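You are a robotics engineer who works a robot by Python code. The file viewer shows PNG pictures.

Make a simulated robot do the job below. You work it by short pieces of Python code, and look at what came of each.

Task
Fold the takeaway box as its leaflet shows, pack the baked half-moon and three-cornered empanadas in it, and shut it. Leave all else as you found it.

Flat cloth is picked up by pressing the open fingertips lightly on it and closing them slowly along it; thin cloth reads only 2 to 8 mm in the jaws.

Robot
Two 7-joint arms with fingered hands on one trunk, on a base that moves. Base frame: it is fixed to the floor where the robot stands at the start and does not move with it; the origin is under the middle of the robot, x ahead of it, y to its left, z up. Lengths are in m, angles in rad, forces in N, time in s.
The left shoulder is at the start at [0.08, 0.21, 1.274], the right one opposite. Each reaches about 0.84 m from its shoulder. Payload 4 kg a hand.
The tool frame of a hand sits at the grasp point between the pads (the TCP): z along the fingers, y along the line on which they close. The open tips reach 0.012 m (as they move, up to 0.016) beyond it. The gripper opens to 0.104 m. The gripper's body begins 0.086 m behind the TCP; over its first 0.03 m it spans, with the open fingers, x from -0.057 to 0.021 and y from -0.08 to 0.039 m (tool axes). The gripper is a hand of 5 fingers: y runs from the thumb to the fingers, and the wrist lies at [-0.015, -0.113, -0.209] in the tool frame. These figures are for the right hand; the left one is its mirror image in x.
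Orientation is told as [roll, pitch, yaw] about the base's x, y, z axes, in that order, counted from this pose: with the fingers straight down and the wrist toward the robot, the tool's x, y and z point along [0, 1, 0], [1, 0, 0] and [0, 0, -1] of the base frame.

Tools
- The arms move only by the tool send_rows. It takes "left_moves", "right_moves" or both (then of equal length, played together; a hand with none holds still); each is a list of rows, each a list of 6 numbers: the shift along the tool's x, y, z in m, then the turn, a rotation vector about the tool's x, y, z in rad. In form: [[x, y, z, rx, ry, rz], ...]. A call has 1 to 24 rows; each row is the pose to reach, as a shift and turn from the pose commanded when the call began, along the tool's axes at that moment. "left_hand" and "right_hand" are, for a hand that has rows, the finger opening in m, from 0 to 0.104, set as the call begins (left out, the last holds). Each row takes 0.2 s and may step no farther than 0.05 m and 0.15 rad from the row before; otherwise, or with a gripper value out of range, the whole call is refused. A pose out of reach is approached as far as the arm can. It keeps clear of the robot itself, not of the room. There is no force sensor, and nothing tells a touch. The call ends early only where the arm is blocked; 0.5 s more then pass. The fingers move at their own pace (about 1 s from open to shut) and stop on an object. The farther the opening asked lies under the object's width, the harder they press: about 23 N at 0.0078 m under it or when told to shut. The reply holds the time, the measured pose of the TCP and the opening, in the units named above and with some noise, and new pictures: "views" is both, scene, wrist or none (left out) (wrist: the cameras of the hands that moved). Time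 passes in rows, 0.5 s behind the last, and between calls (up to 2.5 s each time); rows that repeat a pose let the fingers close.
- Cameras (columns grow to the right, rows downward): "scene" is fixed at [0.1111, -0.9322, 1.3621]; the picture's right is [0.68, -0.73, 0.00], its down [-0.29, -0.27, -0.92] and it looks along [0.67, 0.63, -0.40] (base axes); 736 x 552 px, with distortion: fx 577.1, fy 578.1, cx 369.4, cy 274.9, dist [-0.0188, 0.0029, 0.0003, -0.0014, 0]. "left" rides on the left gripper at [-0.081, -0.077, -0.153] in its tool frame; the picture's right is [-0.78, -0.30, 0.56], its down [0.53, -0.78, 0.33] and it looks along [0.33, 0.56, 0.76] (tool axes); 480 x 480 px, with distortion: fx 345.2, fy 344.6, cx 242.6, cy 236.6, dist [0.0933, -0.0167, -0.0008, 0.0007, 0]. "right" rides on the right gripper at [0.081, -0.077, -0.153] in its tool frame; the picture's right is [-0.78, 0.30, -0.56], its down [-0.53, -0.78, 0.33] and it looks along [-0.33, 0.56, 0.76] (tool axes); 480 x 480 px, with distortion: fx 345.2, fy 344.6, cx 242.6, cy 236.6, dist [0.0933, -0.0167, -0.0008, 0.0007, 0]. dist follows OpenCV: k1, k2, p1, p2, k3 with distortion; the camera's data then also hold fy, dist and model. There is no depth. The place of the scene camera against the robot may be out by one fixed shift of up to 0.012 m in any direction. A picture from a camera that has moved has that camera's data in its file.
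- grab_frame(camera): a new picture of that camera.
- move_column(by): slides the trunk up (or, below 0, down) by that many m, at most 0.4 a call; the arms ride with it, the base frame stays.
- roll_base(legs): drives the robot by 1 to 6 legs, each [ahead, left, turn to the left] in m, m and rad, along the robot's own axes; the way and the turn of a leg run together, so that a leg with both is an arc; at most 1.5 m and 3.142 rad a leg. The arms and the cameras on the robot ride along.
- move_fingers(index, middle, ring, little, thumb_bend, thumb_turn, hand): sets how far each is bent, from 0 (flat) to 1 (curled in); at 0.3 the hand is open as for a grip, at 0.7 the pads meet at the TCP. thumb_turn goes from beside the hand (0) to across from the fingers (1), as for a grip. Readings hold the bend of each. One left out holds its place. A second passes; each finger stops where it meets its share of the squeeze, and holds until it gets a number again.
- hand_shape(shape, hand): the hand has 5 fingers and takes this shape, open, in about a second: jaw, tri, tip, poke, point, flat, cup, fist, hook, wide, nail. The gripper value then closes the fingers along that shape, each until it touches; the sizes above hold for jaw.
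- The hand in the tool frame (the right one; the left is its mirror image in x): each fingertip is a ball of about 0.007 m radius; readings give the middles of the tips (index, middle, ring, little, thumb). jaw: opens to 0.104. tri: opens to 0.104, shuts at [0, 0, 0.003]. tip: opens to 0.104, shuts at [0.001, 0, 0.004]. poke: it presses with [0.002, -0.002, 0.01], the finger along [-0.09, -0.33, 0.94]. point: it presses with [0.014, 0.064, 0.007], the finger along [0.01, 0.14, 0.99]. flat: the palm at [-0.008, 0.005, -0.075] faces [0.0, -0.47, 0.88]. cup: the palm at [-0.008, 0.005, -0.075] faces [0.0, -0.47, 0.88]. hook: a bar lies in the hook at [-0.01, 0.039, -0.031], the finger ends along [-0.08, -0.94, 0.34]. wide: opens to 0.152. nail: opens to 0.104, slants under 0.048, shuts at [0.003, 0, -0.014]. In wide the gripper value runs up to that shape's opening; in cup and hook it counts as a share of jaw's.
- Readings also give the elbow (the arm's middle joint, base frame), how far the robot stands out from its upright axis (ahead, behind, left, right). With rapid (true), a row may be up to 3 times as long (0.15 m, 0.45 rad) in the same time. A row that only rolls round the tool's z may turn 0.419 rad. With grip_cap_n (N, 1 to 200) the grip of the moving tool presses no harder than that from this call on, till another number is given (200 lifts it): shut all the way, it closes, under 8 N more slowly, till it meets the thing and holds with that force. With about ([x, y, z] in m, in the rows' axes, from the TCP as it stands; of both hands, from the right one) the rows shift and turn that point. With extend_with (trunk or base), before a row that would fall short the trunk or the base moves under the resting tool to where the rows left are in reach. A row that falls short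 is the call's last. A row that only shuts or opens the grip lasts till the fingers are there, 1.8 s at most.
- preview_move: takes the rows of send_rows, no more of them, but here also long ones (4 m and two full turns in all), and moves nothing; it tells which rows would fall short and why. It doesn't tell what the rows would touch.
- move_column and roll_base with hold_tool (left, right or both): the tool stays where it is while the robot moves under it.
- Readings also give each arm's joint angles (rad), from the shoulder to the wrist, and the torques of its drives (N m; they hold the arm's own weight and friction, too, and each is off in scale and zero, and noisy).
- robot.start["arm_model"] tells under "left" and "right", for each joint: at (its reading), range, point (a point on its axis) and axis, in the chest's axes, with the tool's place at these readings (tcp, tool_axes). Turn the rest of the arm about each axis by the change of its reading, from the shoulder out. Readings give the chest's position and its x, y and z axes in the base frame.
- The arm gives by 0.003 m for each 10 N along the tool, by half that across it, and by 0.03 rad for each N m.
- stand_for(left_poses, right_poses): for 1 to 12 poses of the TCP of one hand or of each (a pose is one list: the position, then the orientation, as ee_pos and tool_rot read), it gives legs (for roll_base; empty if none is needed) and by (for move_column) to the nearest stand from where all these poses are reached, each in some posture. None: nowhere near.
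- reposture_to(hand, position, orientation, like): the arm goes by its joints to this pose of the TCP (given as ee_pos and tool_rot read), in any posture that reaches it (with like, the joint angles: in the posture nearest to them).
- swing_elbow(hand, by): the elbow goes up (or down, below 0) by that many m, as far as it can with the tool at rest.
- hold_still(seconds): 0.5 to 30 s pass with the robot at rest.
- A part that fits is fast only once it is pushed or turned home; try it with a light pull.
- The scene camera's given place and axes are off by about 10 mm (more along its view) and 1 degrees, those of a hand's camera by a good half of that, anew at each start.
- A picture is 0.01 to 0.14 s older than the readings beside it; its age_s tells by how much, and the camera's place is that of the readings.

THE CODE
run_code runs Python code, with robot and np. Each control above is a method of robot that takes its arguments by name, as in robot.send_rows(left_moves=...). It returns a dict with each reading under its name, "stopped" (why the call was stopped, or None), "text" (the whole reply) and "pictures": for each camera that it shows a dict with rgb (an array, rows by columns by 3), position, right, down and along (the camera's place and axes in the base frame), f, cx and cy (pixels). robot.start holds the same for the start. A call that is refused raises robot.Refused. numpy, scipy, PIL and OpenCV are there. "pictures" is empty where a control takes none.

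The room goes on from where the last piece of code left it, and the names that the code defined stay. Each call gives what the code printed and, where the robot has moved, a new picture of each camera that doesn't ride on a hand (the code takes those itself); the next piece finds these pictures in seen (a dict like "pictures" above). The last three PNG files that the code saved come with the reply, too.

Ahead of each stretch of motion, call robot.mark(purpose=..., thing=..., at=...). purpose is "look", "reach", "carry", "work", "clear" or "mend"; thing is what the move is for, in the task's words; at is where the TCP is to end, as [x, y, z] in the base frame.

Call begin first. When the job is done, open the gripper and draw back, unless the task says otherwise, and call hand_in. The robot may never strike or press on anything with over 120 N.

Request:
begin()

```text
The code runs in /workdir/runs/start0.
clock: 0.0
left_ee_pos: [0.4867, 0.1417, 1.024]
left_tool_rot: [0.0, 0.0, 0.001]
left_width: 0.1037
left_shape: jaw
left_bend: [0.3, 0.3, 0.3, 0.3, 0.3, 0.97]
left_fingertips: [[-0.0061, 0.0584, 0.0028], [0.0111, 0.0591, 0.0036], [0.0283, 0.0603, -0.0003], [0.0442, 0.0582, -0.0195], [-0.0002, -0.0594, 0.0017]]
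left_joint angles: [-0.096, 0.456, -0.101, 1.967, -0.079, -1.784, 0.161]
left_joint torques: [-0.45, 8.72, 0.49, 3.87, -0.15, 0.93, 0.04]
left_elbow: [0.1978, 0.2028, 0.9944]
right_ee_pos: [0.3471, -0.2522, 1.0264]
right_tool_rot: [-0.001, 0.002, -0.001]
right_width: 0.1037
right_shape: jaw
right_bend: [0.3, 0.3, 0.3, 0.3, 0.3, 0.97]
right_fingertips: [[0.006, 0.0582, 0.0037], [-0.0108, 0.0588, 0.0043], [-0.0283, 0.0599, 0.0003], [-0.0426, 0.0566, -0.0189], [-0.0003, -0.0587, 0.0021]]
right_joint angles: [0.079, 0.12, 0.293, 2.454, 0.204, -1.953, -0.241]
right_joint torques: [-0.44, 4.65, 0.68, 3.72, 0.21, 1.07, -0.04]
right_elbow: [0.0988, -0.2023, 0.9736]
trunk travel left (down, up): [-0.649, 0.191]
robot x, y, heading: [0.0003, -0.0024, 0.004]
stands out: [0.563, 0.27, 0.28, 0.315]
chest position: [0.0023, -0.0015, 1.2734]
chest axes: [[1.0, 0.0, -0.0019], [0.0, 1.0, 0.0002], [0.0019, -0.0002, 1.0]]
at 0 s; pictures: scene
```

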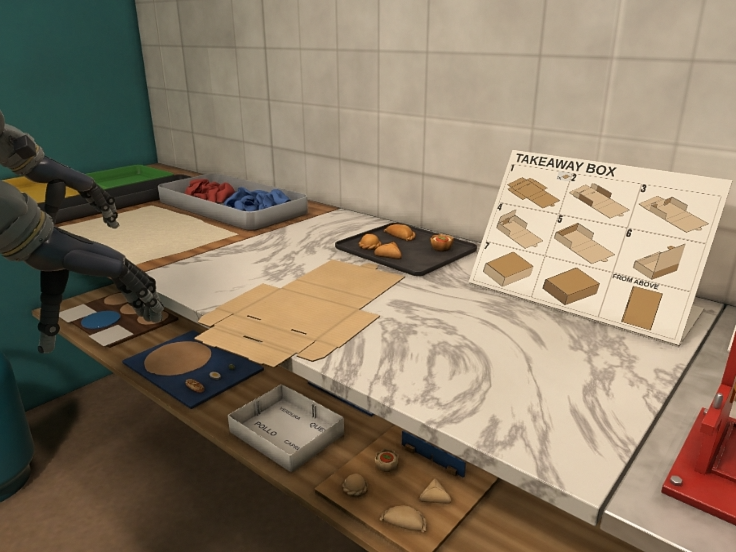

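```python
from PIL import Image
import cv2, json
print(robot.start.keys())
print(robot.start['text'] if 'text' in robot.start else '')
print(robot.start['arm_model'])
s=robot.start['pictures']['scene']
print({k:v for k,v in s.items() if k!='rgb'})
def save(img,name,box=None,k=1):
    if isinstance(img,dict): img=img['rgb']
    im=Image.fromarray(img)
    if box: im=im.crop(box)
    if k!=1: im=im.resize((int(im.width*k),int(im.height*k)),Image.LANCZOS)
    im.save(name)
save(s,'leaf.png',(460,140,736,350),5)
L=robot.grab_frame(camera='left');R=robot.grab_frame(camera='right')
print(L.keys())
l=L['pictures']['left'];r=R['pictures']['right']
save(np.hstack([l['rgb'],r['rgb']]),'hands.png',k=1.6)
save(s,'blank.png',(170,200,500,390),4)
```

```text
dict_keys(['stopped', 'text', 'clock', 'left_ee_pos', 'left_tool_rot', 'left_width', 'left_shape', 'left_bend', 'left_fingertips', 'left_joint angles', 'left_joint torques', 'left_elbow', 'right_ee_pos', 'right_tool_rot', 'right_width', 'right_shape', 'right_bend', 'right_fingertips', 'right_joint angles', 'right_joint torques', 'right_elbow', 'trunk travel left (down, up)', 'robot x, y, heading', 'stands out', 'chest position', 'chest axes', 'pictures', 'arm_model'])
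clock: 0.0
left_ee_pos: [0.4867, 0.1417, 1.024]
left_tool_rot: [0.0, 0.0, 0.001]
left_width: 0.1037
left_shape: jaw
left_bend: [0.3, 0.3, 0.3, 0.3, 0.3, 0.97]
left_fingertips: [[-0.0061, 0.0584, 0.0028], [0.0111, 0.0591, 0.0036], [0.0283, 0.0603, -0.0003], [0.0442, 0.0582, -0.0195], [-0.0002, -0.0594, 0.0017]]
left_joint angles: [-0.096, 0.456, -0.101, 1.967, -0.079, -1.784, 0.161]
left_joint torques: [-0.45, 8.72, 0.49, 3.87, -0.15, 0.93, 0.04]
left_elbow: [0.1978, 0.2028, 0.9944]
right_ee_pos: [0.3471, -0.2522, 1.0264]
right_tool_rot: [-0.001, 0.002, -0.001]
right_width: 0.1037
right_shape: jaw
right_bend: [0.3, 0.3, 0.3, 0.3, 0.3, 0.97]
right_fingertips: [[0.006, 0.0582, 0.0037], [-0.0108, 0.0588, 0.0043], [-0.0283, 0.0599, 0.0003], [-0.0426, 0.0566, -0.0189], [-0.0003, -0.0587, 0.0021]]
right_joint angles: [0.079, 0.12, 0.293, 2.454, 0.204, -1.953, -0.241]
right_joint torques: [-0.44, 4.65, 0.68, 3.72, 0.21, 1.07, -0.04]
right_elbow: [0.0988, -0.2023, 0.9736]
trunk travel left (down, up): [-0.649, 0.191]
robot x, y, heading: [0.0003, -0.0024, 0.004]
stands out: [0.563, 0.27, 0.28, 0.315]
chest position: [0.0023, -0.0015, 1.2734]
chest axes: [[1.0, 0.0, -0.0019], [0.0, 1.0, 0.0002], [0.0019, -0.0002, 1.0]]
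{'left': {'at': [-0.09547, 0.45553, -0.1021, 1.96699, -0.07802, -1.78425, 0.16022], 'range': [[-1.8675, 1.8675], [-1.15192, 2.16421], [-2.56563, 2.56563], [0.03491, 2.56563], [-2.86234, 2.86234], [-2.00713, 2.00713], [-3.00197, 3.00197]], 'point': [[0.0775, 0.2103, 0.0702], [0.0776, 0.2103, 0.0002], [0.1172, 0.2065, -0.0806], [0.1919, 0.2014, -0.2777], [0.2386, 0.1886, -0.1924], [0.3693, 0.1569, -0.0391], [0.4116, 0.1569, -0.0949]], 'axis': [[-0.0019, 0.0002, 1.0], [-0.0953, -0.9955, 0.0], [-0.4396, 0.0421, 0.8972], [-0.1858, -0.9816, -0.045], [-0.641, 0.1558, -0.7516], [-0.1272, -0.9872, -0.0961], [-0.6039, 0.0002, 0.797]], 'slides': [False, False, False, False, False, False, False], 'tcp': [0.4834, 0.1418, -0.248], 'tool_axes': [[0.0001, 1.0, -0.0002], [1.0, -0.0001, 0.0027], [0.0027, -0.0002, -1.0]]}, 'right': {'at': [0.07784, 0.12043, 0.29304, 2.45393, 0.20455, -1.95215, -0.2412], 'range': [[-1.8675, 1.8675], [-1.15192, 2.16421], [-2.56563, 2.56563], [0.03491, 2.56563], [-2.86234, 2.86234], [-2.00713, 2.00713], [-3.00197, 3.00197]], 'point': [[0.0775, -0.2097, 0.0703], [0.0776, -0.2097, 0.0003], [0.0886, -0.2106, -0.089], [0.0956, -0.2053, -0.2998], [0.1271, -0.221, -0.2083], [0.2277, -0.2663, -0.0367], [0.27, -0.2664, -0.0925]], 'axis': [[0.0019, -0.0002, -1.0], [-0.0777, -0.997, 0.0001], [0.1217, -0.0096, -0.9925], [-0.3602, -0.9322, -0.0352], [0.4931, -0.2223, 0.8411], [-0.1919, -0.9708, -0.1441], [0.6041, -0.0011, -0.7969]], 'slides': [False, False, False, False, False, False, False], 'tcp': [0.3418, -0.2515, -0.2456], 'tool_axes': [[0.0016, 1.0, -0.0002], [1.0, -0.0016, 0.0028], [0.0028, -0.0002, -1.0]]}}
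{'position': array([ 0.1111, -0.9322,  1.3621]), 'right': array([ 0.684 , -0.7295,  0.    ]), 'down': array([-0.2898, -0.2717, -0.9177]), 'along': array([ 0.6695,  0.6277, -0.3972]), 'f': 577.1, 'cx': 369.4, 'cy': 274.9, 'fy': 578.1, 'dist': array([-0.0188,  0.0029,  0.0003, -0.0014,  0.    ]), 'model': 'radial', 'age_s': 0.081}
dict_keys(['stopped', 'text', 'taken', 'pictures'])
at 0 s; pictures: leaf.png, hands.png, blank.png
```

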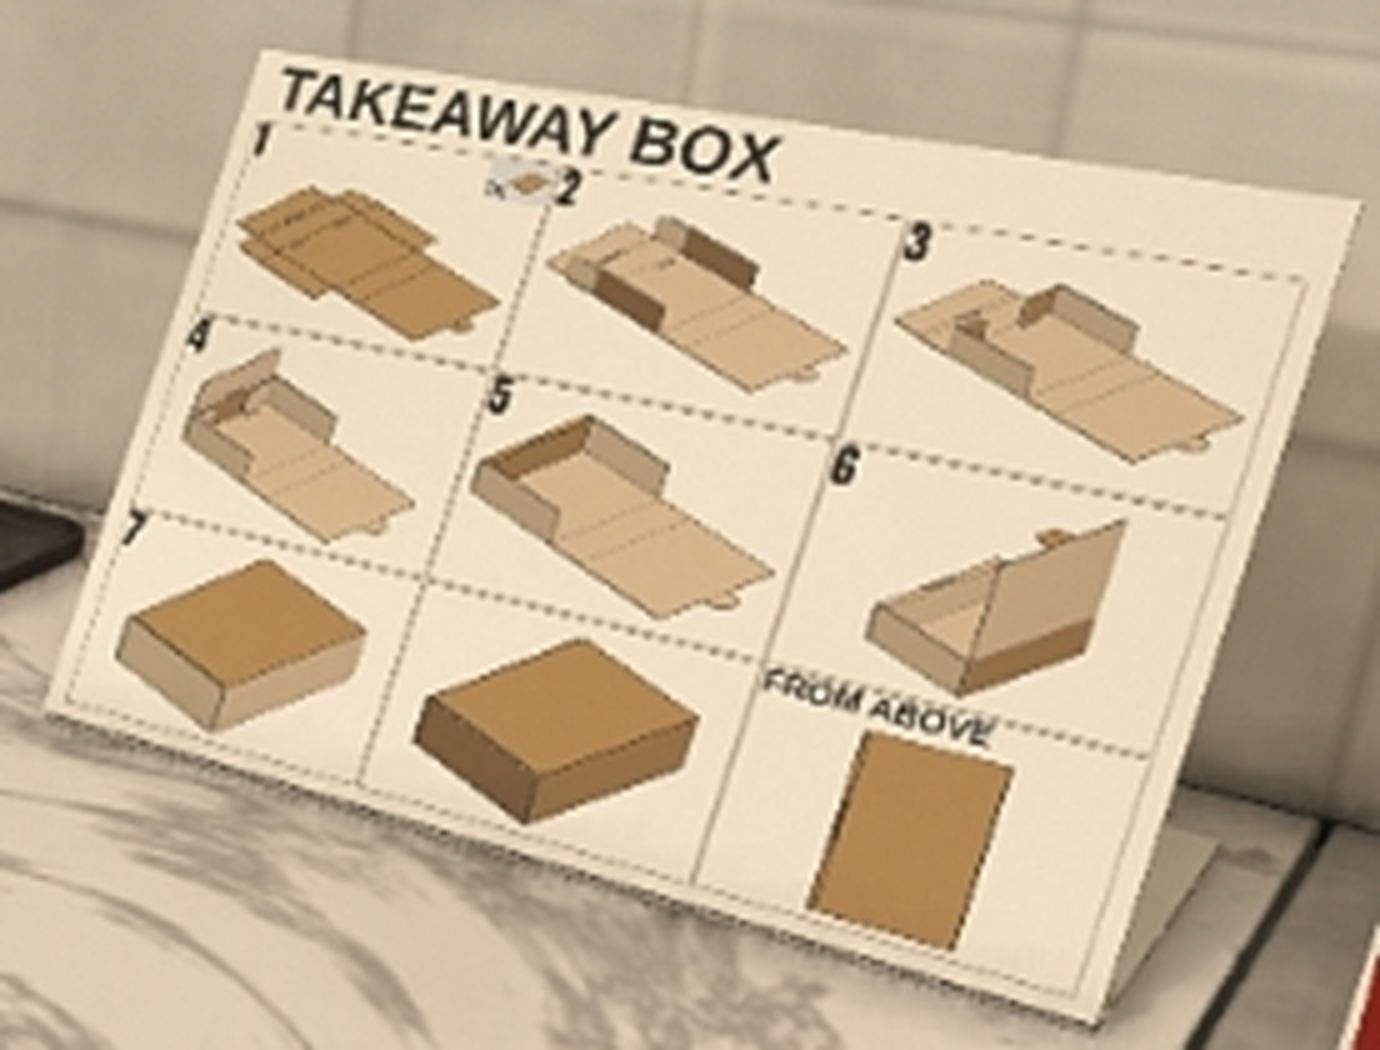

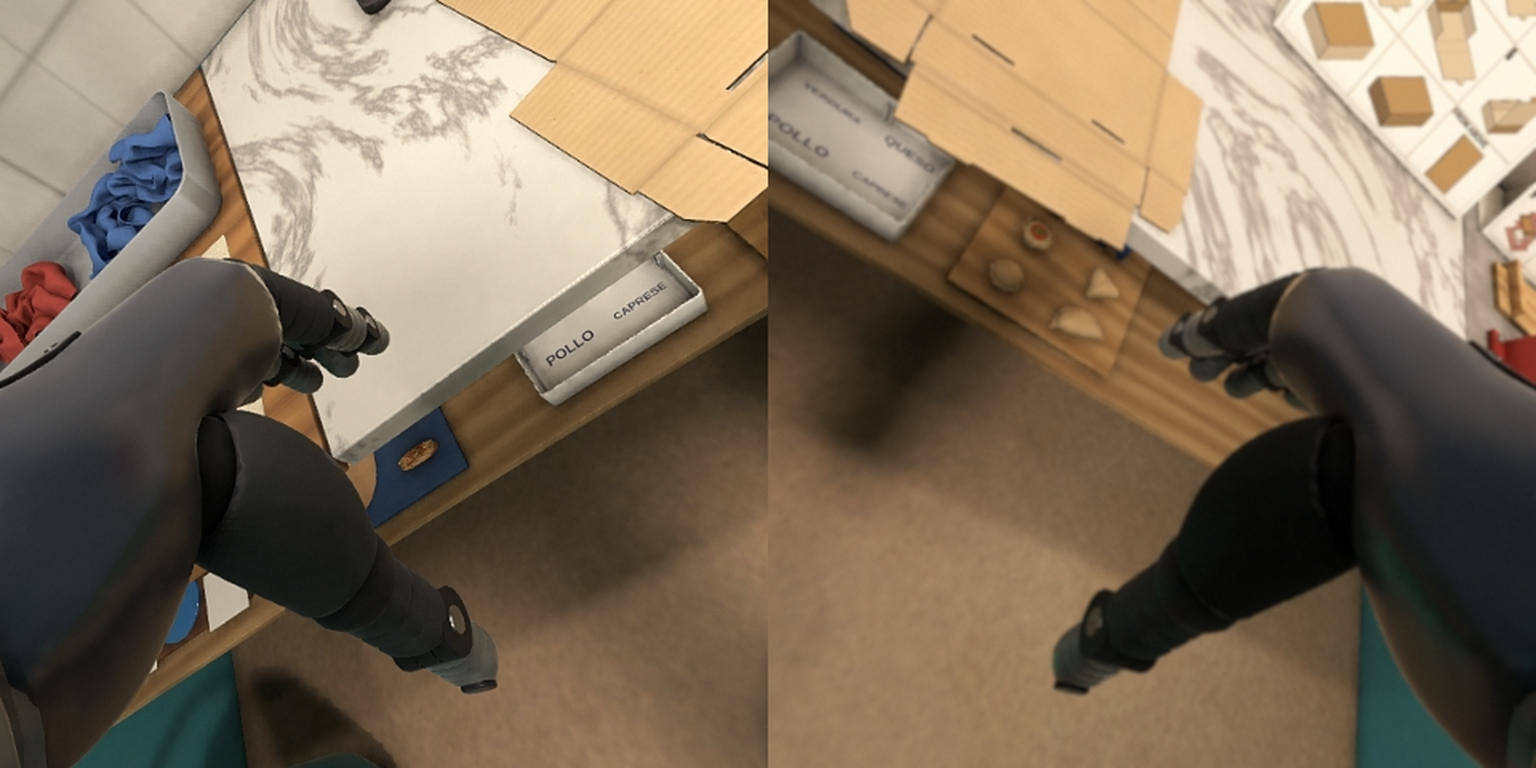

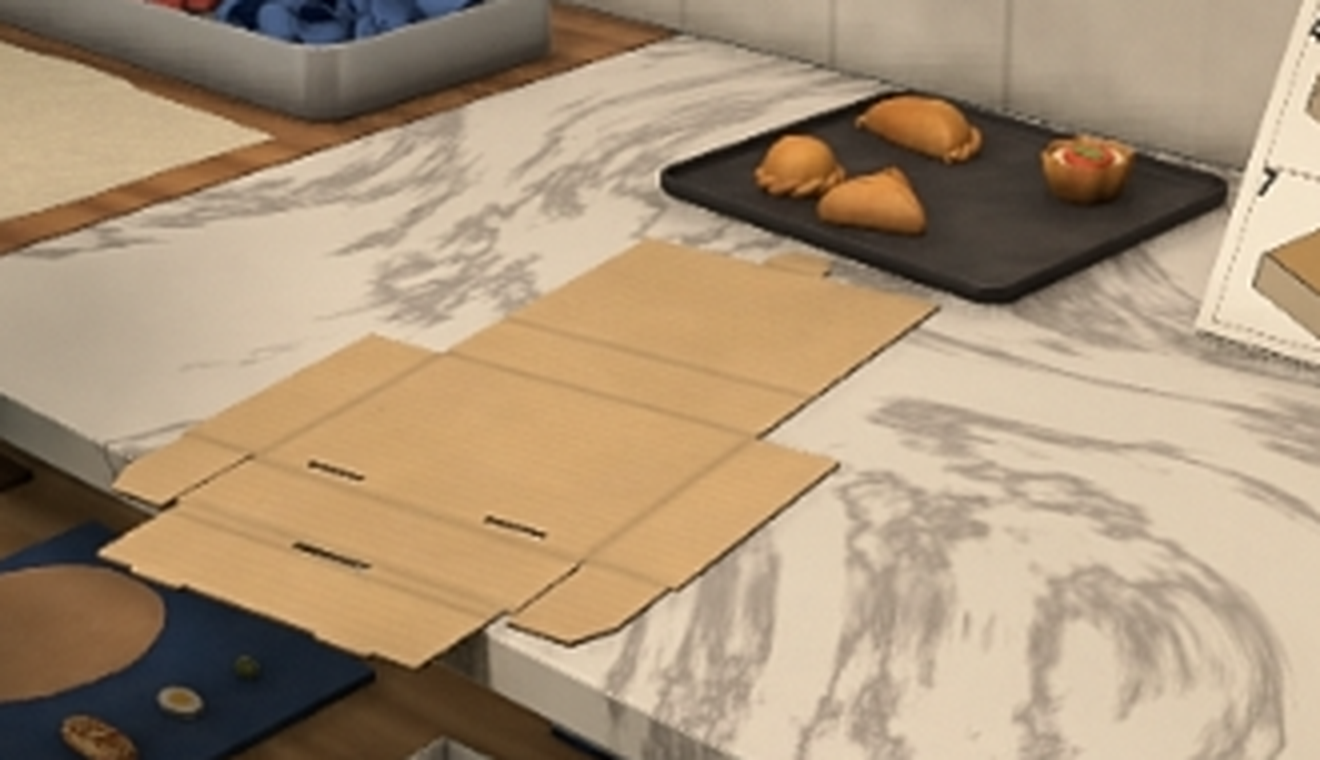

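```python
save(l,'l.png',(240,0,480,240),5)
save(r,'r.png',(20,0,300,200),5)
# rectify leaflet
src=np.float32([[512.5,150],[732.5,180],[680,345.5],[469,282.5]])
dst=np.float32([[0,0],[1500,0],[1500,1060],[0,1060]])
H=cv2.getPerspectiveTransform(src,dst)
save(cv2.warpPerspective(s['rgb'],H,(1500,1060),flags=cv2.INTER_CUBIC),'leaf.png')
for p in (l,r): print({k:v for k,v in p.items() if k!='rgb'})
```

```text
{'position': array([0.4095, 0.0605, 1.1765]), 'right': array([-0.2968, -0.7751, -0.5578]), 'down': array([-0.7771,  0.5355, -0.3307]), 'along': array([ 0.555 ,  0.3353, -0.7613]), 'f': 345.2, 'cx': 242.6, 'cy': 236.6, 'fy': 344.6, 'dist': array([ 0.0933, -0.0167, -0.0008,  0.0007,  0.    ]), 'model': 'radial', 'age_s': 0.028}
{'position': array([ 0.2685, -0.1688,  1.1782]), 'right': array([ 0.2966, -0.7769,  0.5554]), 'down': array([-0.7778, -0.534 , -0.3315]), 'along': array([ 0.5541, -0.3336, -0.7626]), 'f': 345.2, 'cx': 242.6, 'cy': 236.6, 'fy': 344.6, 'dist': array([ 0.0933, -0.0167, -0.0008,  0.0007,  0.    ]), 'model': 'radial', 'age_s': 0.021}
at 0 s; pictures: l.png, r.png, leaf.png
```

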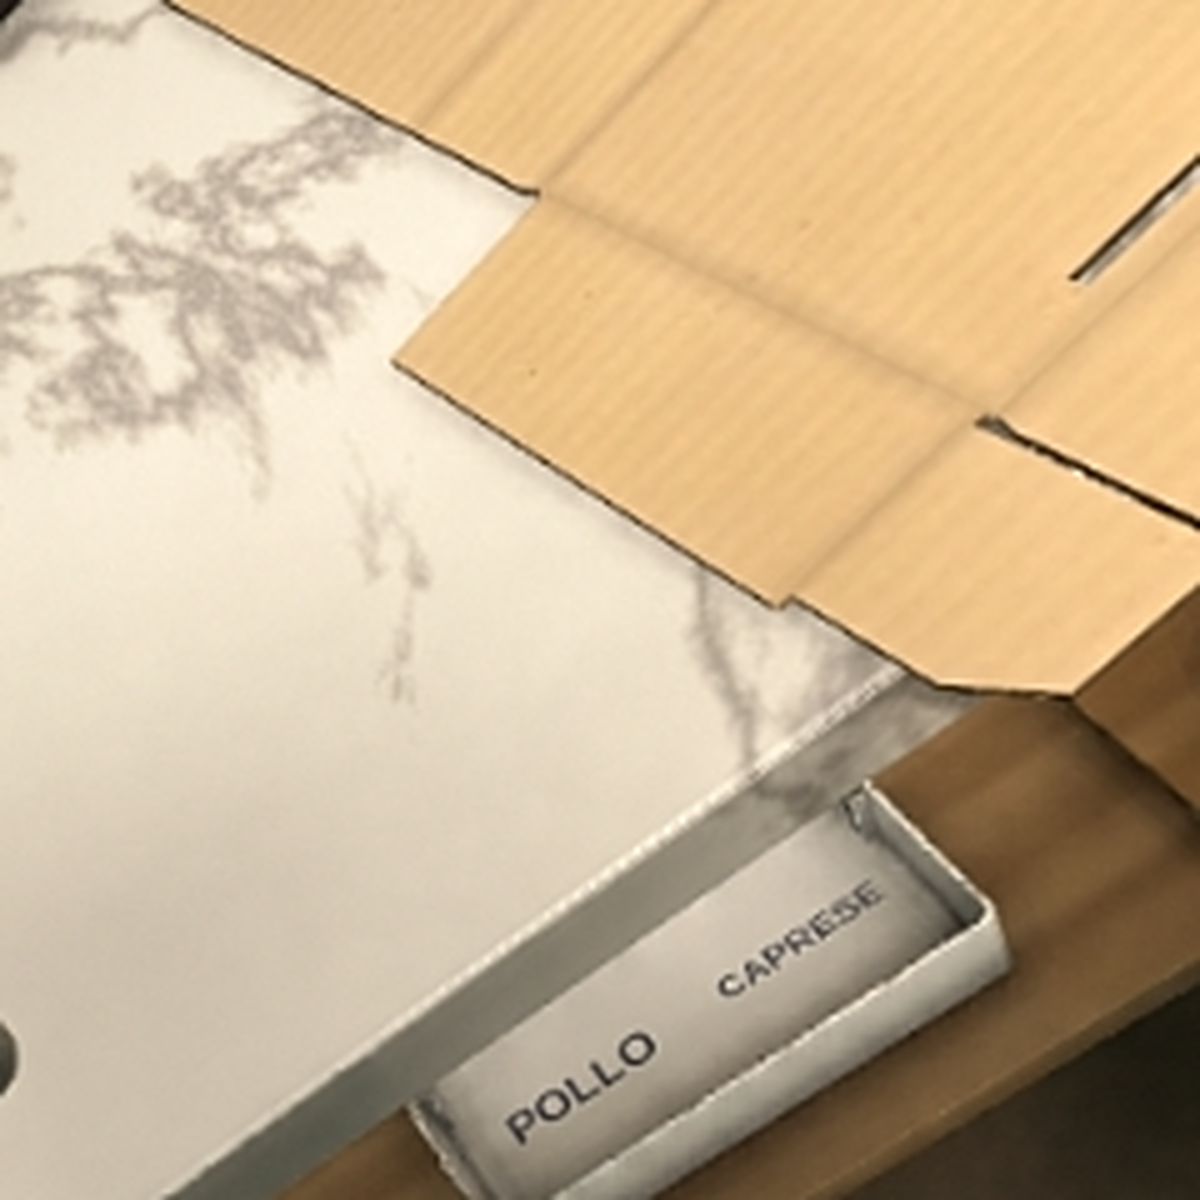

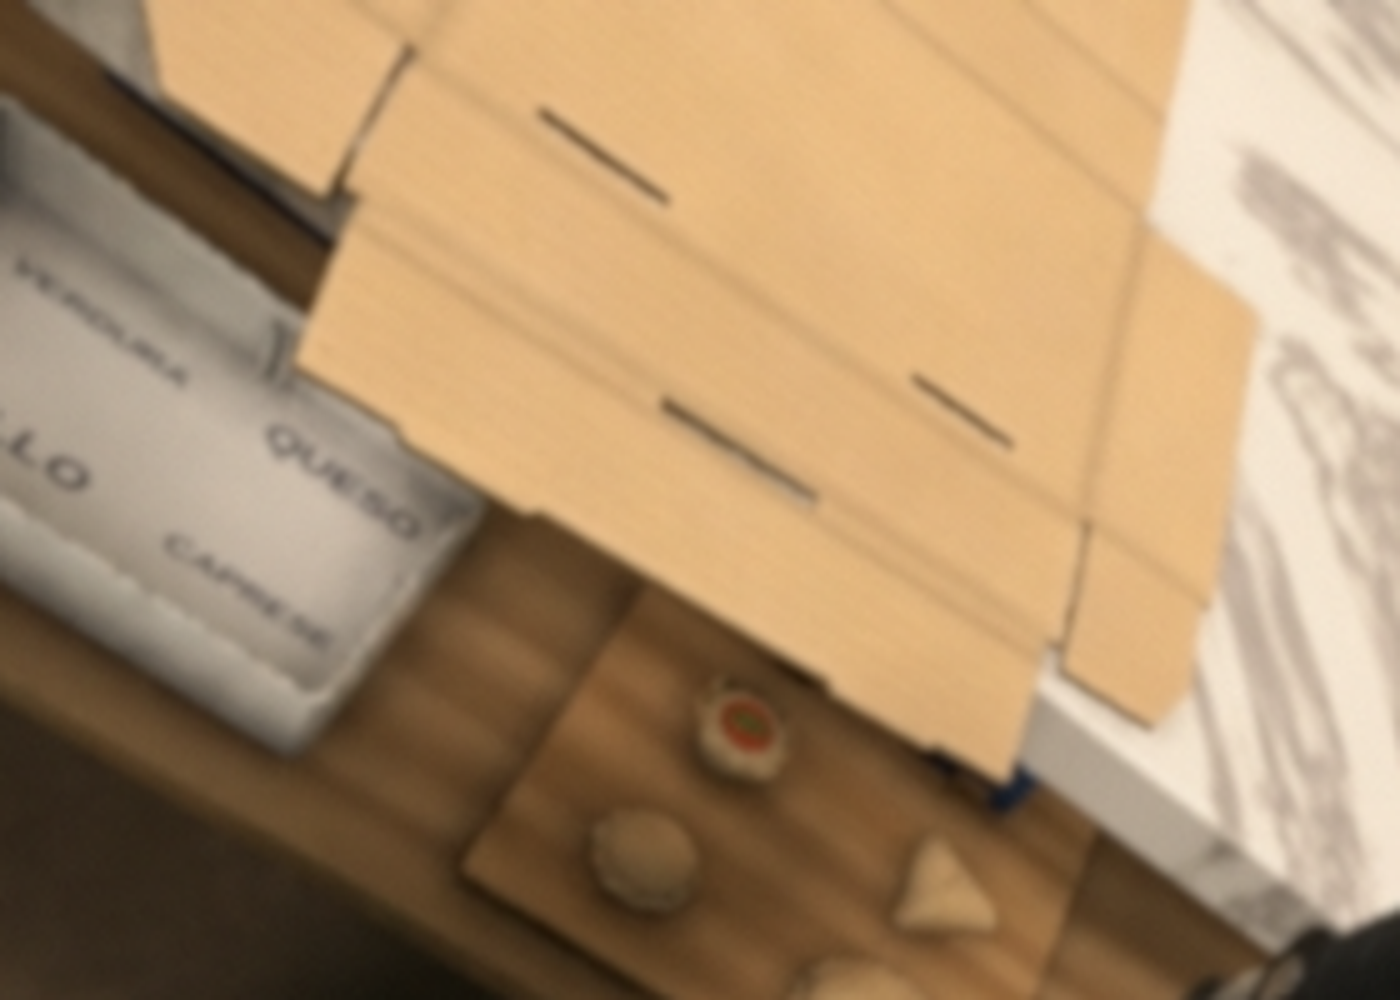

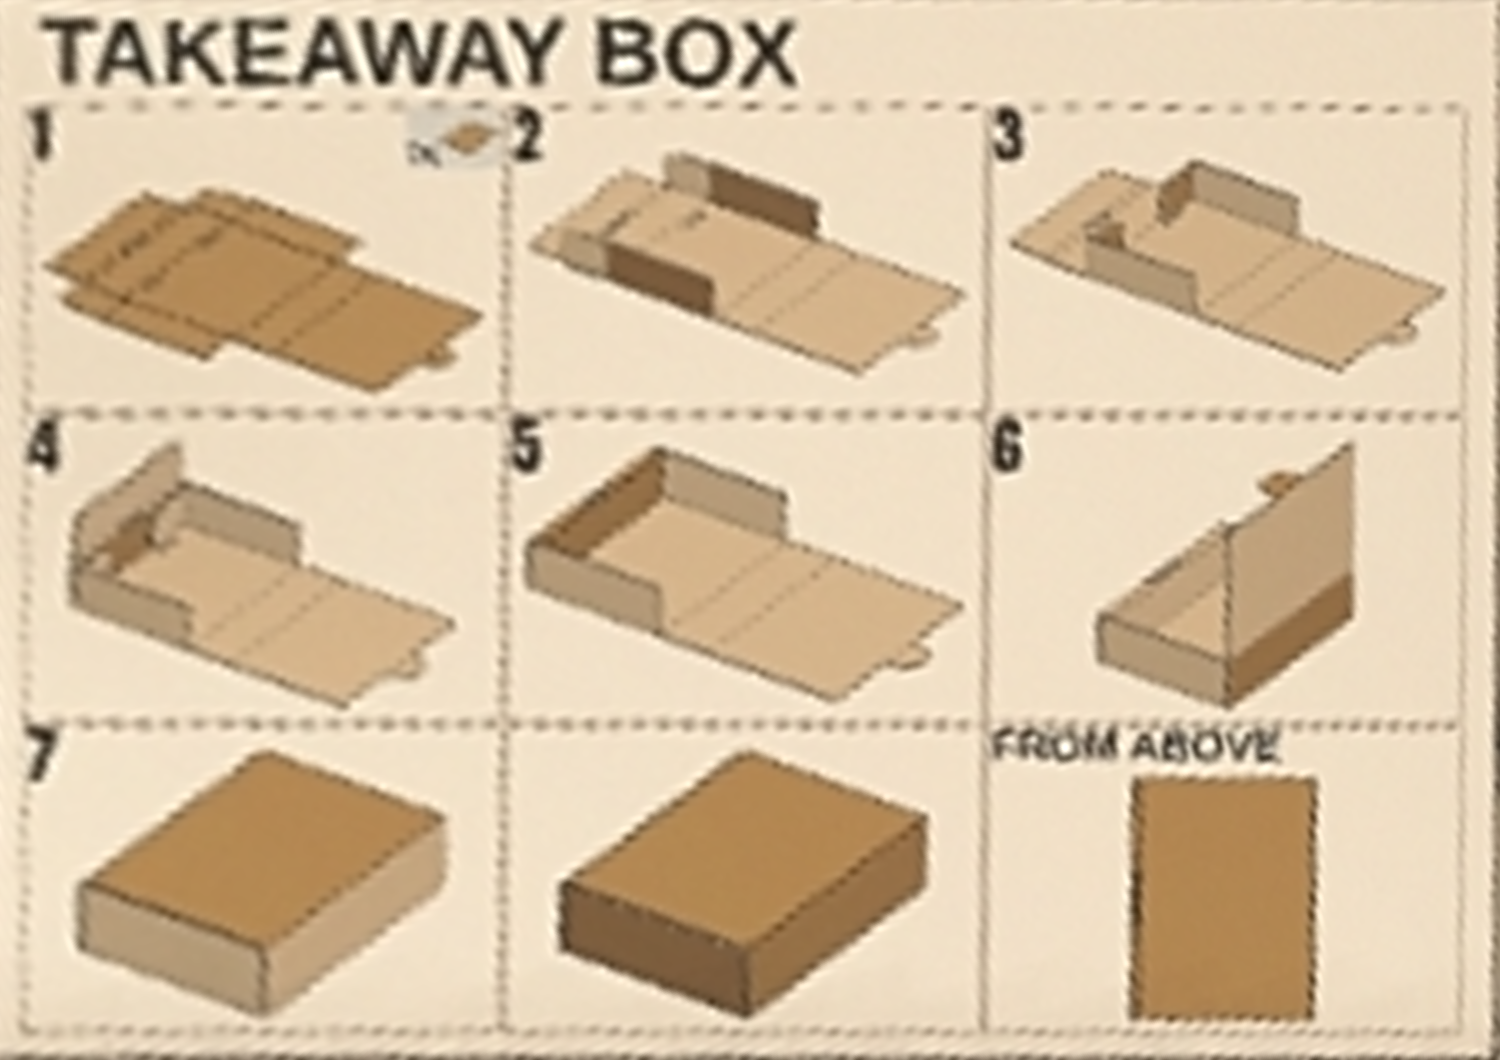

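```python
def K_(p): return np.array([[p['f'],0,p['cx']],[0,p.get('fy',p['f']),p['cy']],[0,0,1.]])
def Rc(p): return np.array([p['right'],p['down'],p['along']],float)
def ray(p,u,v):
    x=cv2.undistortPoints(np.array([[[u,v]]],float),K_(p),np.array(p['dist'],float))[0,0]
    d=Rc(p).T@np.array([x[0],x[1],1]); return np.array(p['position'],float),d/np.linalg.norm(d)
def proj(p,P):
    P=np.atleast_2d(np.array(P,float)); Q=(P-p['position'])@Rc(p).T
    return cv2.projectPoints(Q,np.zeros(3),np.zeros(3),K_(p),np.array(p['dist'],float))[0][:,0]
def onz(p,u,v,z):
    o,d=ray(p,u,v); return o+d*(z-o[2])/d[2]
def tri(obs):
    A=np.zeros((3,3));b=np.zeros(3);rs=[]
    for p,u,v in obs:
        o,d=ray(p,u,v);M=np.eye(3)-np.outer(d,d);A+=M;b+=M@o;rs.append((o,M))
    X=np.linalg.solve(A,b); return X,[np.linalg.norm(M@(X-o)) for o,M in rs]
np.set_printoptions(precision=4,suppress=True,linewidth=160)
S=lambda x,y:(s,170+x/4-0.5,200+y/4-0.5)
Lp=lambda x,y:(l,240+x/5-0.5,y/5-0.5)
Rp=lambda x,y:(r,20+x/5-0.5,y/5-0.5)
pts={'baseFL':[S(252,457),Lp(990,420),Rp(412,50)],
'slotL_l':[S(308,464),Lp(1078,280),Rp(540,110)],
'earL_tip':[S(113,488),Lp(1072,697),Rp(165,95)],
'baseBL':[S(443,353),Lp(540,192)],
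'wallL_B':[S(372,334),Lp(393,360)],
'baseFR':[S(582,565),Rp(1088,520)],
'baseBR':[S(758,437),Rp(1145,212)],
'wallR_B':[S(838,464),Rp(1260,318)],
'innerL':[S(98,552),Rp(295,360)],
'innerR':[S(415,667),Rp(1008,782)],
'earR':[S(570,643),Rp(1155,728)],
}
for k,o in pts.items():
    X,e=tri(o);print(k,X,np.round(e,4))
    if len(o)==3: print('   hands',tri(o[1:]))
```

```text
baseFL [ 0.6638 -0.0454  0.8482] [0.0055 0.0055 0.0069]
   hands (array([ 0.6529, -0.0441,  0.8626]), [np.float64(0.0029553536838620464), np.float64(0.0029553536838621873)])
slotL_l [ 0.6788 -0.0709  0.848 ] [0.0057 0.006  0.0068]
   hands (array([ 0.6676, -0.0688,  0.8622]), [np.float64(0.003356523363437323), np.float64(0.003356523363437275)])
earL_tip [ 0.6011 -0.0231  0.8474] [0.0055 0.0049 0.0063]
   hands (array([ 0.594 , -0.0227,  0.8604]), [np.float64(0.002571685588534811), np.float64(0.0025716855885348808)])
baseBL [ 0.8036 -0.023   0.8477] [0.0035 0.0035]
wallL_B [0.7923 0.0245 0.8475] [0.0031 0.0031]
baseFR [ 0.7146 -0.2313  0.8354] [0.002 0.002]
baseBR [ 0.8608 -0.2006  0.8347] [0.0005 0.0005]
wallR_B [ 0.8642 -0.252   0.8352] [0.0005 0.0005]
innerL [ 0.5692 -0.0637  0.8386] [0.0035 0.0035]
innerR [ 0.6077 -0.2453  0.8357] [0.0013 0.0013]
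earR [ 0.6652 -0.2779  0.8344] [0.0005 0.0005]
at 0 s; pictures: none, as the robot has not moved
```

```python
def avg(cam,n=6):
    ps=[robot.grab_frame(camera=cam)['pictures'][cam] for _ in range(n)]
    p=dict(ps[-1]); p['rgb']=np.mean([q['rgb'].astype(float) for q in ps],0).round().astype(np.uint8)
    for k in('position','right','down','along'): p[k]=np.mean([q[k] for q in ps],0)
    return p
s0=avg('scene');l0=avg('left');r0=avg('right')
def topdown(p,z,x0,x1,y0,y1,res=0.0005):
    xs=np.arange(x1,x0,-res);ys=np.arange(y1,y0,-res)
    X,Y=np.meshgrid(xs,ys,indexing='ij')
    P=np.stack([X.ravel(),Y.ravel(),np.full(X.size,z)],1)
    Q=(P-p['position'])@Rc(p).T; x=Q[:,0]/Q[:,2];y=Q[:,1]/Q[:,2];k1,k2,p1,p2,k3=p['dist'];r2=x*x+y*y
    f=1+k1*r2+k2*r2*r2; xd=x*f+2*p1*x*y+p2*(r2+2*x*x); yd=y*f+p1*(r2+2*y*y)+2*p2*x*y
    u=xd*p['f']+p['cx'];v=yd*p['fy']+p['cy'];u[(Q[:,2]<0)|(r2>1.6)]=-10
    im=cv2.remap(p['rgb'],u.reshape(X.shape).astype(np.float32),v.reshape(X.shape).astype(np.float32),cv2.INTER_CUBIC)
    return im
def grid(im,x0,x1,y0,y1,res,step=0.05):
    im=im.copy()
    for x in np.arange(np.ceil(x0/step)*step,x1,step):
        j=int(round((x1-x)/res)); cv2.line(im,(0,j),(12,j),(255,0,0),1); cv2.putText(im,'%.2f'%x,(14,j+4),0,0.4,(255,0,0),1)
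        for y in np.arange(np.ceil(y0/step)*step,y1,step):
            i=int(round((y1-y)/res)); cv2.drawMarker(im,(i,j),(0,0,255),cv2.MARKER_CROSS,5,1)
    for y in np.arange(np.ceil(y0/step)*step,y1,step):
        i=int(round((y1-y)/res)); cv2.putText(im,'%.2f'%y,(i-15,12),0,0.4,(255,0,0),1)
    return im
B=(0.5,1.35,-0.45,0.2)
save(grid(topdown(s0,0.84,*B,0.0007),*B,0.0007),'top.png')
save(s0,'sh.png',(0,130,200,370),5)
save(s0,'tray.png',(320,210,490,290),8)
```

```text
at 0 s; pictures: top.png, sh.png, tray.png
```

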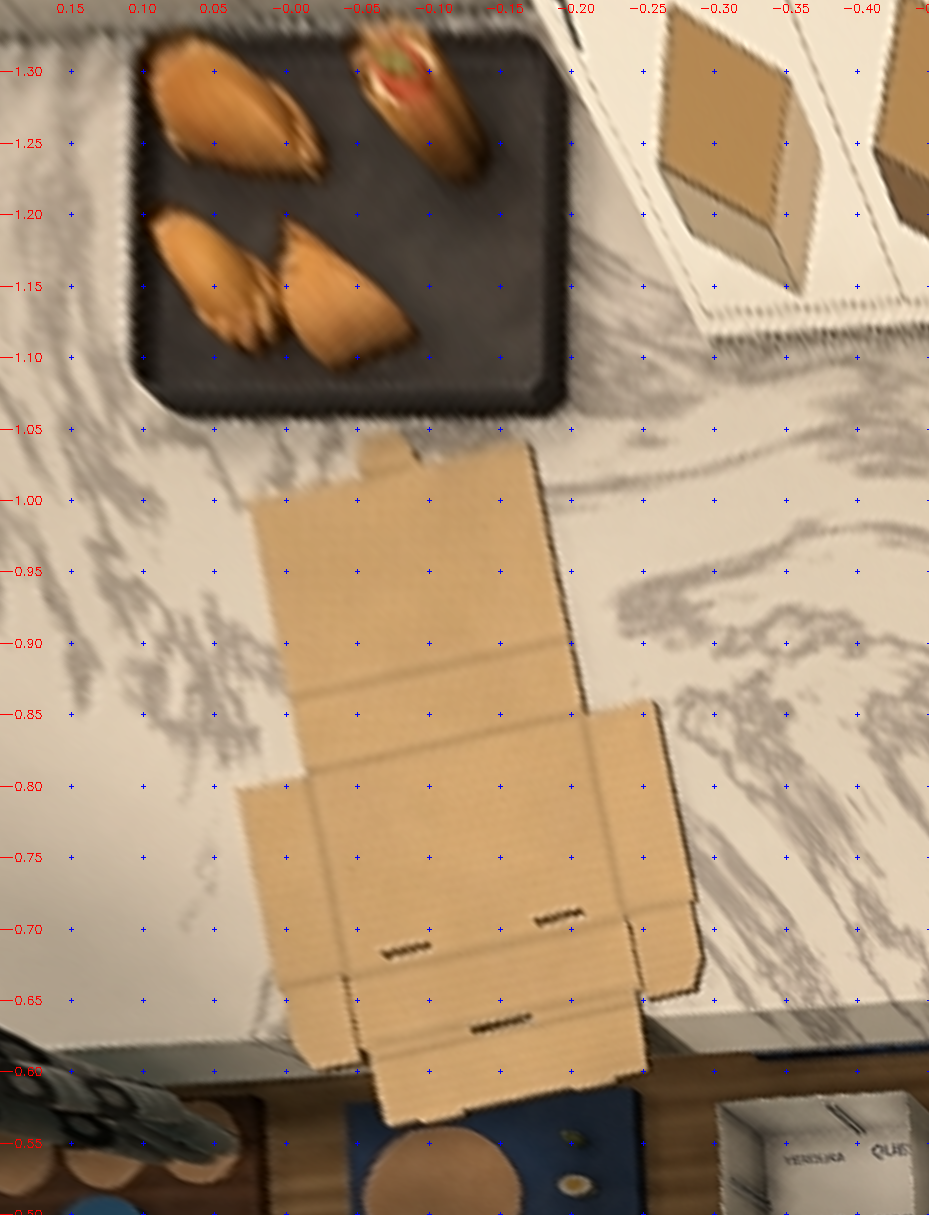

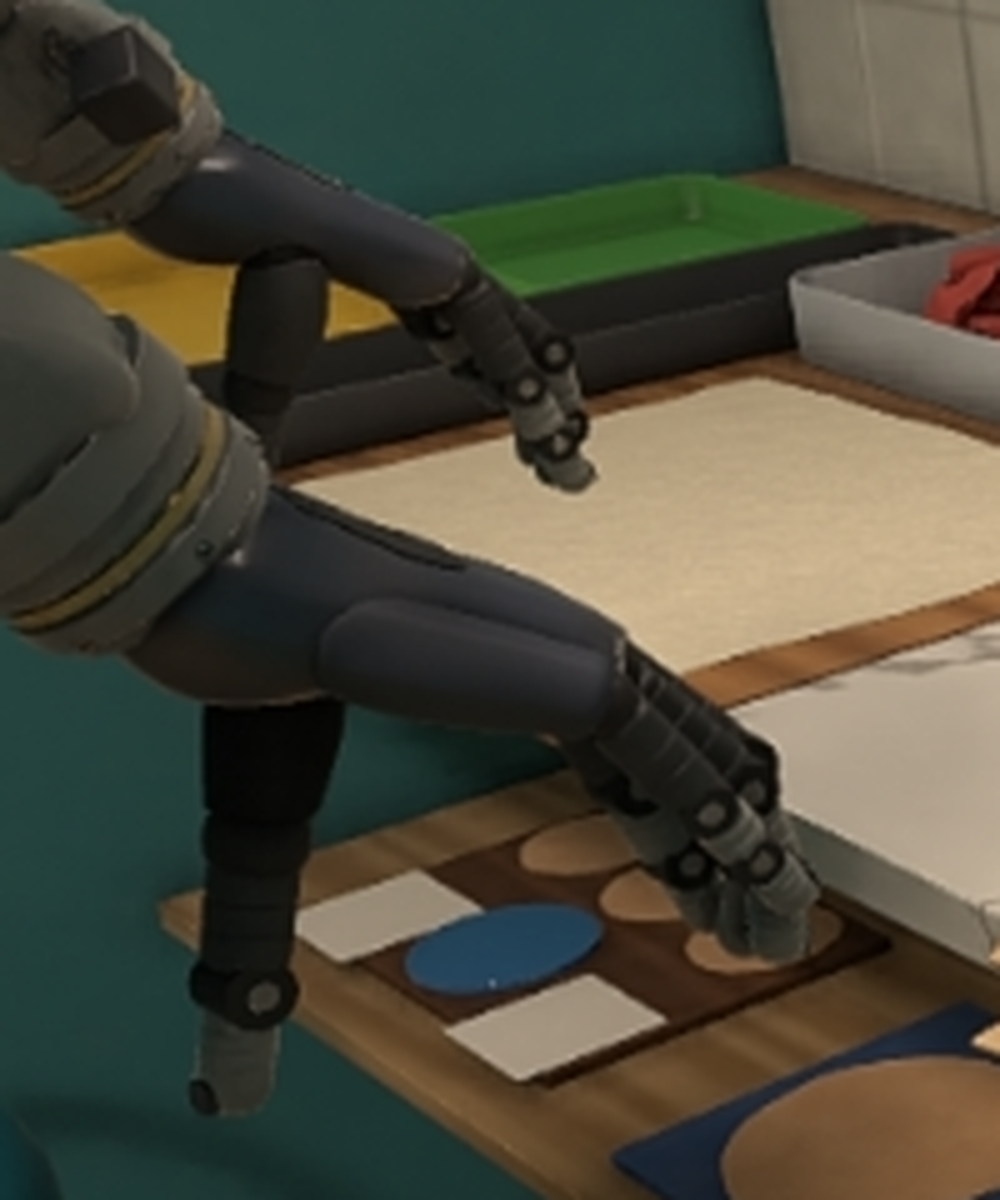

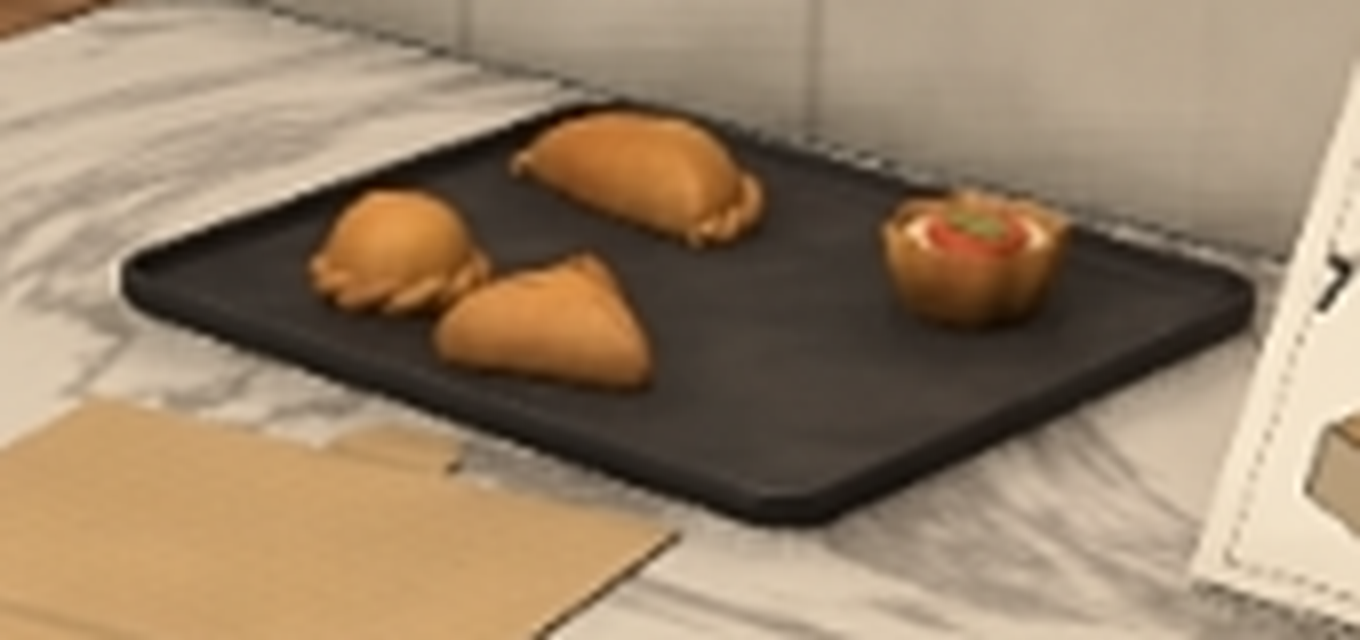

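```python
from scipy.spatial.transform import Rotation as Rot
R0=np.array([[0,1,0],[1,0,0],[0,0,-1.]]).T
def RT(rpy): return Rot.from_euler('xyz',rpy).as_matrix()@R0
def RPY(R): return Rot.from_matrix(R@R0.T).as_euler('xyz')
st=robot.start
def tips(st,h): return np.array(st[h+'_ee_pos'])+np.array(st[h+'_fingertips'])@RT(st[h+'_tool_rot']).T
def mark_pts(p,P,rad=None,box=None,k=4):
    im=Image.fromarray(p['rgb']); box=box or (0,0,im.width,im.height)
    im=np.array(im.crop(box).resize((int((box[2]-box[0])*k),int((box[3]-box[1])*k)),Image.LANCZOS))
    for X in np.atleast_2d(P):
        uv=proj(p,X)[0]; c=(int((uv[0]+.5-box[0])*k),int((uv[1]+.5-box[1])*k))
        dep=(X-p['position'])@p['along']
        if dep<0.01: continue
        rr=int(rad*p['f']/dep*k) if rad else 3
        cv2.circle(im,c,rr,(0,255,0),1)
    return im
T=np.vstack([tips(st,'left'),tips(st,'right')])
save(mark_pts(s0,T,0.007,(0,180,180,370),6),'a.png')
save(np.hstack([mark_pts(l0,T[:5],0.007,(160,160,360,460),4),mark_pts(r0,T[5:],0.007,(140,160,340,460),4)]),'b.png')
for P in ([1.24,0.03,0.87,0,-0.6,0],[1.24,0.03,0.87,0,0,0],[1.12,-0.04,0.87,0,-0.5,0],[0.75,0.0,0.85,0,0,0],[0.95,0.0,0.85,0,0,0]):
    try:
        o=robot.stand_for(left_poses=[P]);print(P,o['text'])
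    except Exception as e: print(P,e)
```

```text
[1.24, 0.03, 0.87, 0, -0.6, 0] legs: [[0.525, -0.075, 0.0]]
by: -0.1
[1.24, 0.03, 0.87, 0, 0, 0] legs: [[0.6, -0.075, 0.0]]
by: -0.1
[1.12, -0.04, 0.87, 0, -0.5, 0] legs: [[0.45, -0.225, 0.0]]
by: 0.0
[0.75, 0.0, 0.85, 0, 0, 0] legs: [[0.15, -0.075, 0.0]]
by: 0.0
[0.95, 0.0, 0.85, 0, 0, 0] legs: [[0.375, 0.0, 0.0]]
by: 0.0
at 0 s; pictures: scene, a.png, b.png
```

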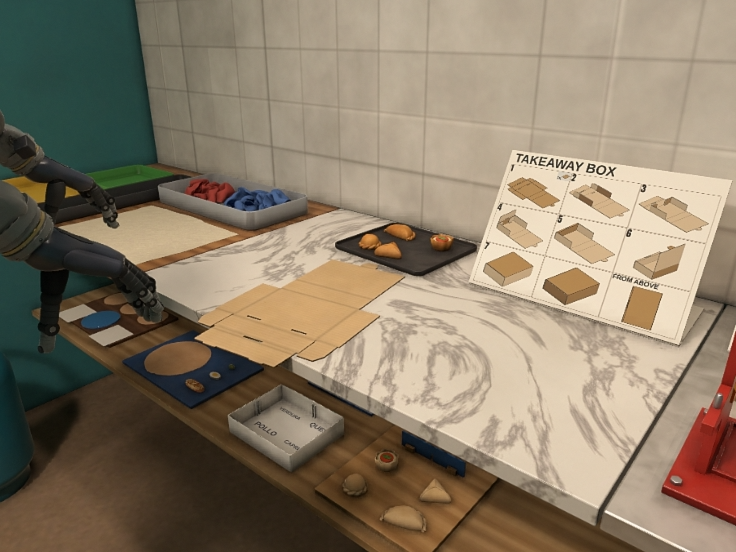

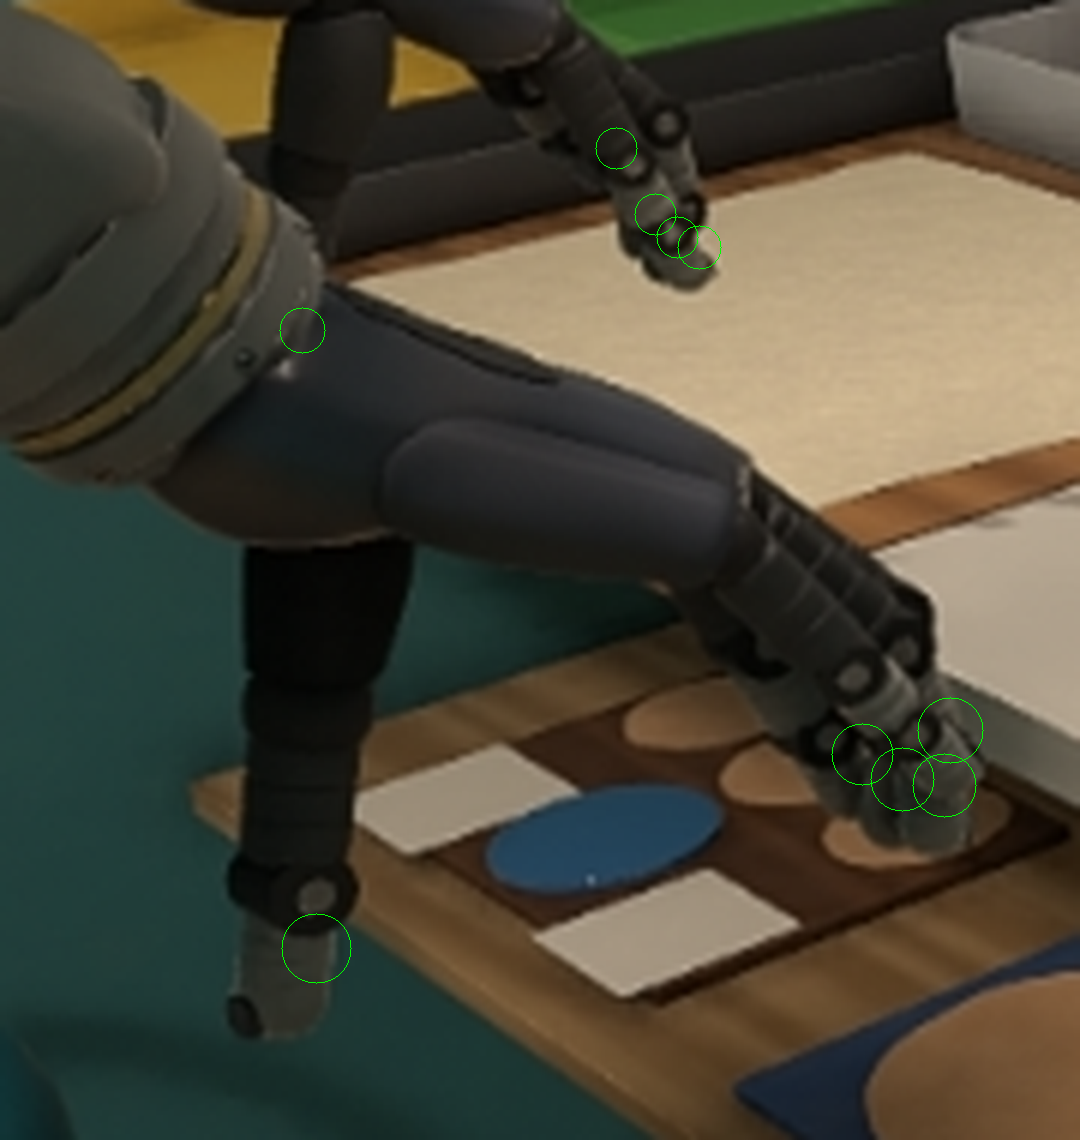

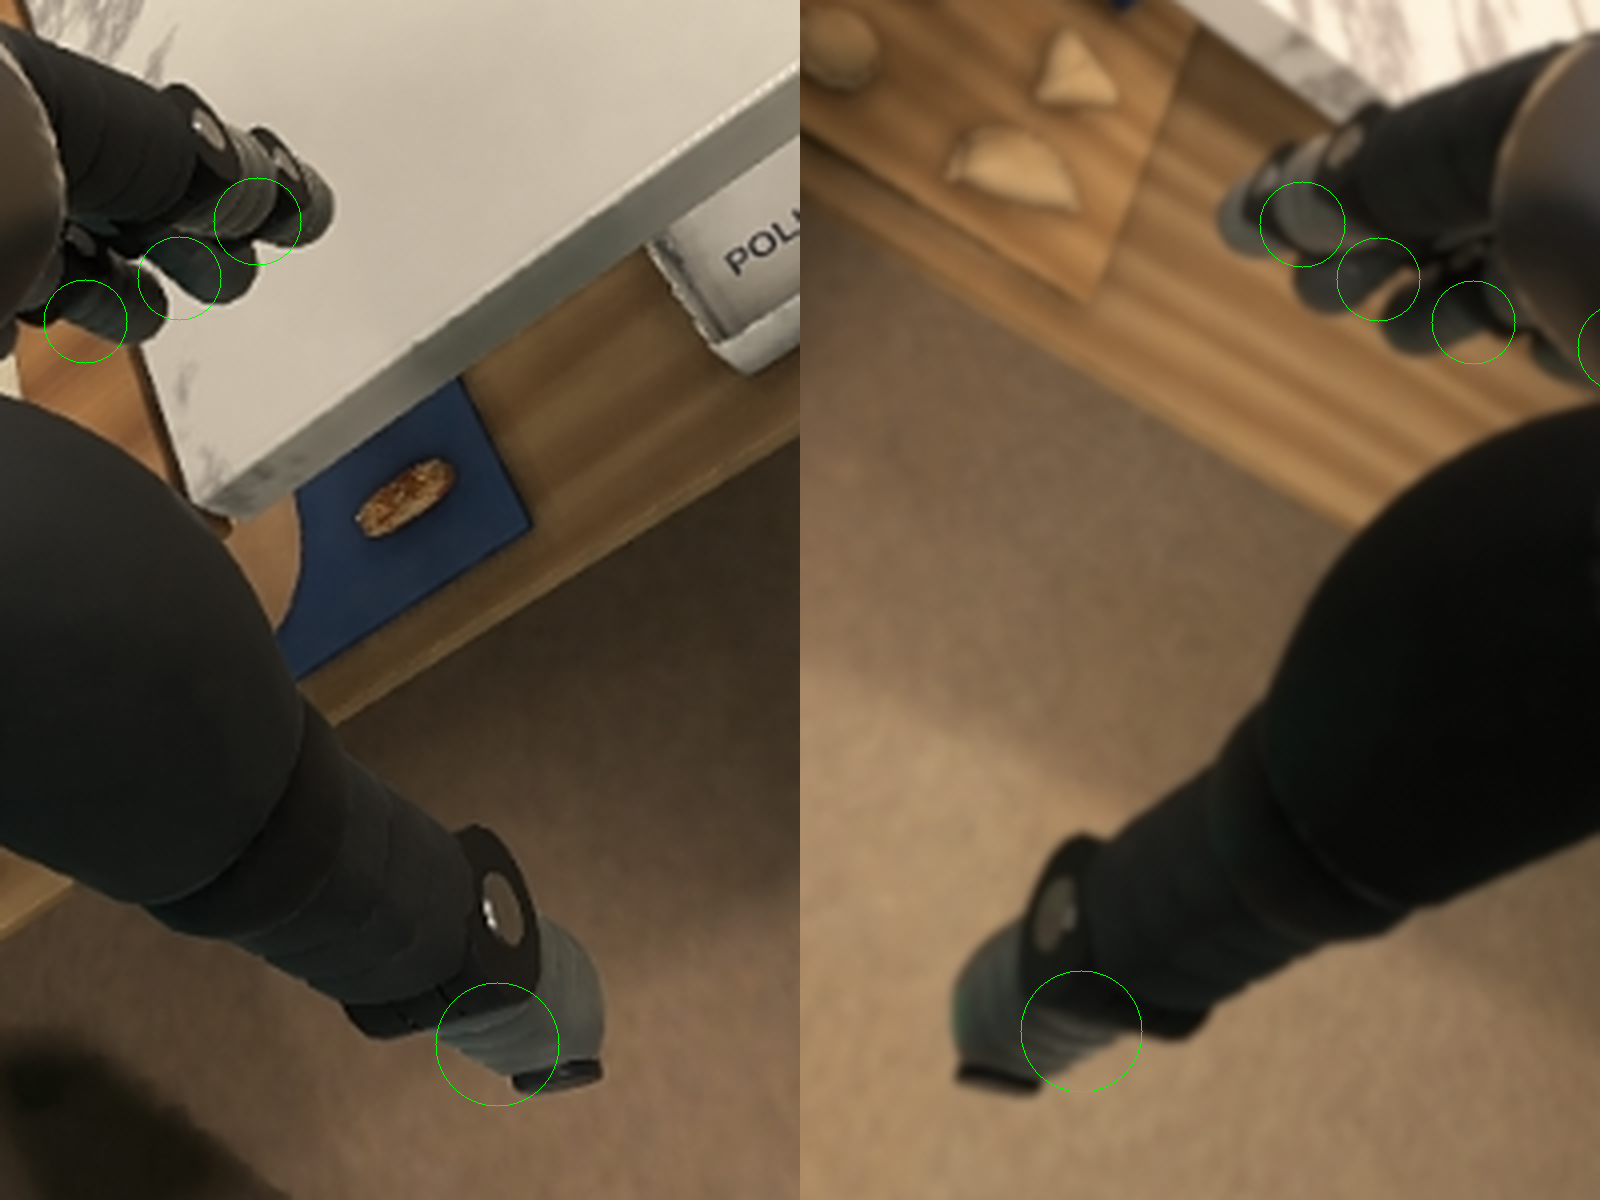

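```python
save(s0,'a.png',(0,280,400,552),3.5)
save(l0,'b.png',None,2.5)
save(r0,'c.png',None,2.5)
print(onz(s0,15,490,0),onz(s0,30,440,0.1),onz(s0,5,352,0.4),onz(s0,110,375,0))
```

```text
[0.3656 0.8631 0.    ] [0.459  0.9413 0.1   ] [0.4751 1.0174 0.4   ] [0.8725 1.2931 0.    ]
at 0 s; pictures: a.png, b.png, c.png
```

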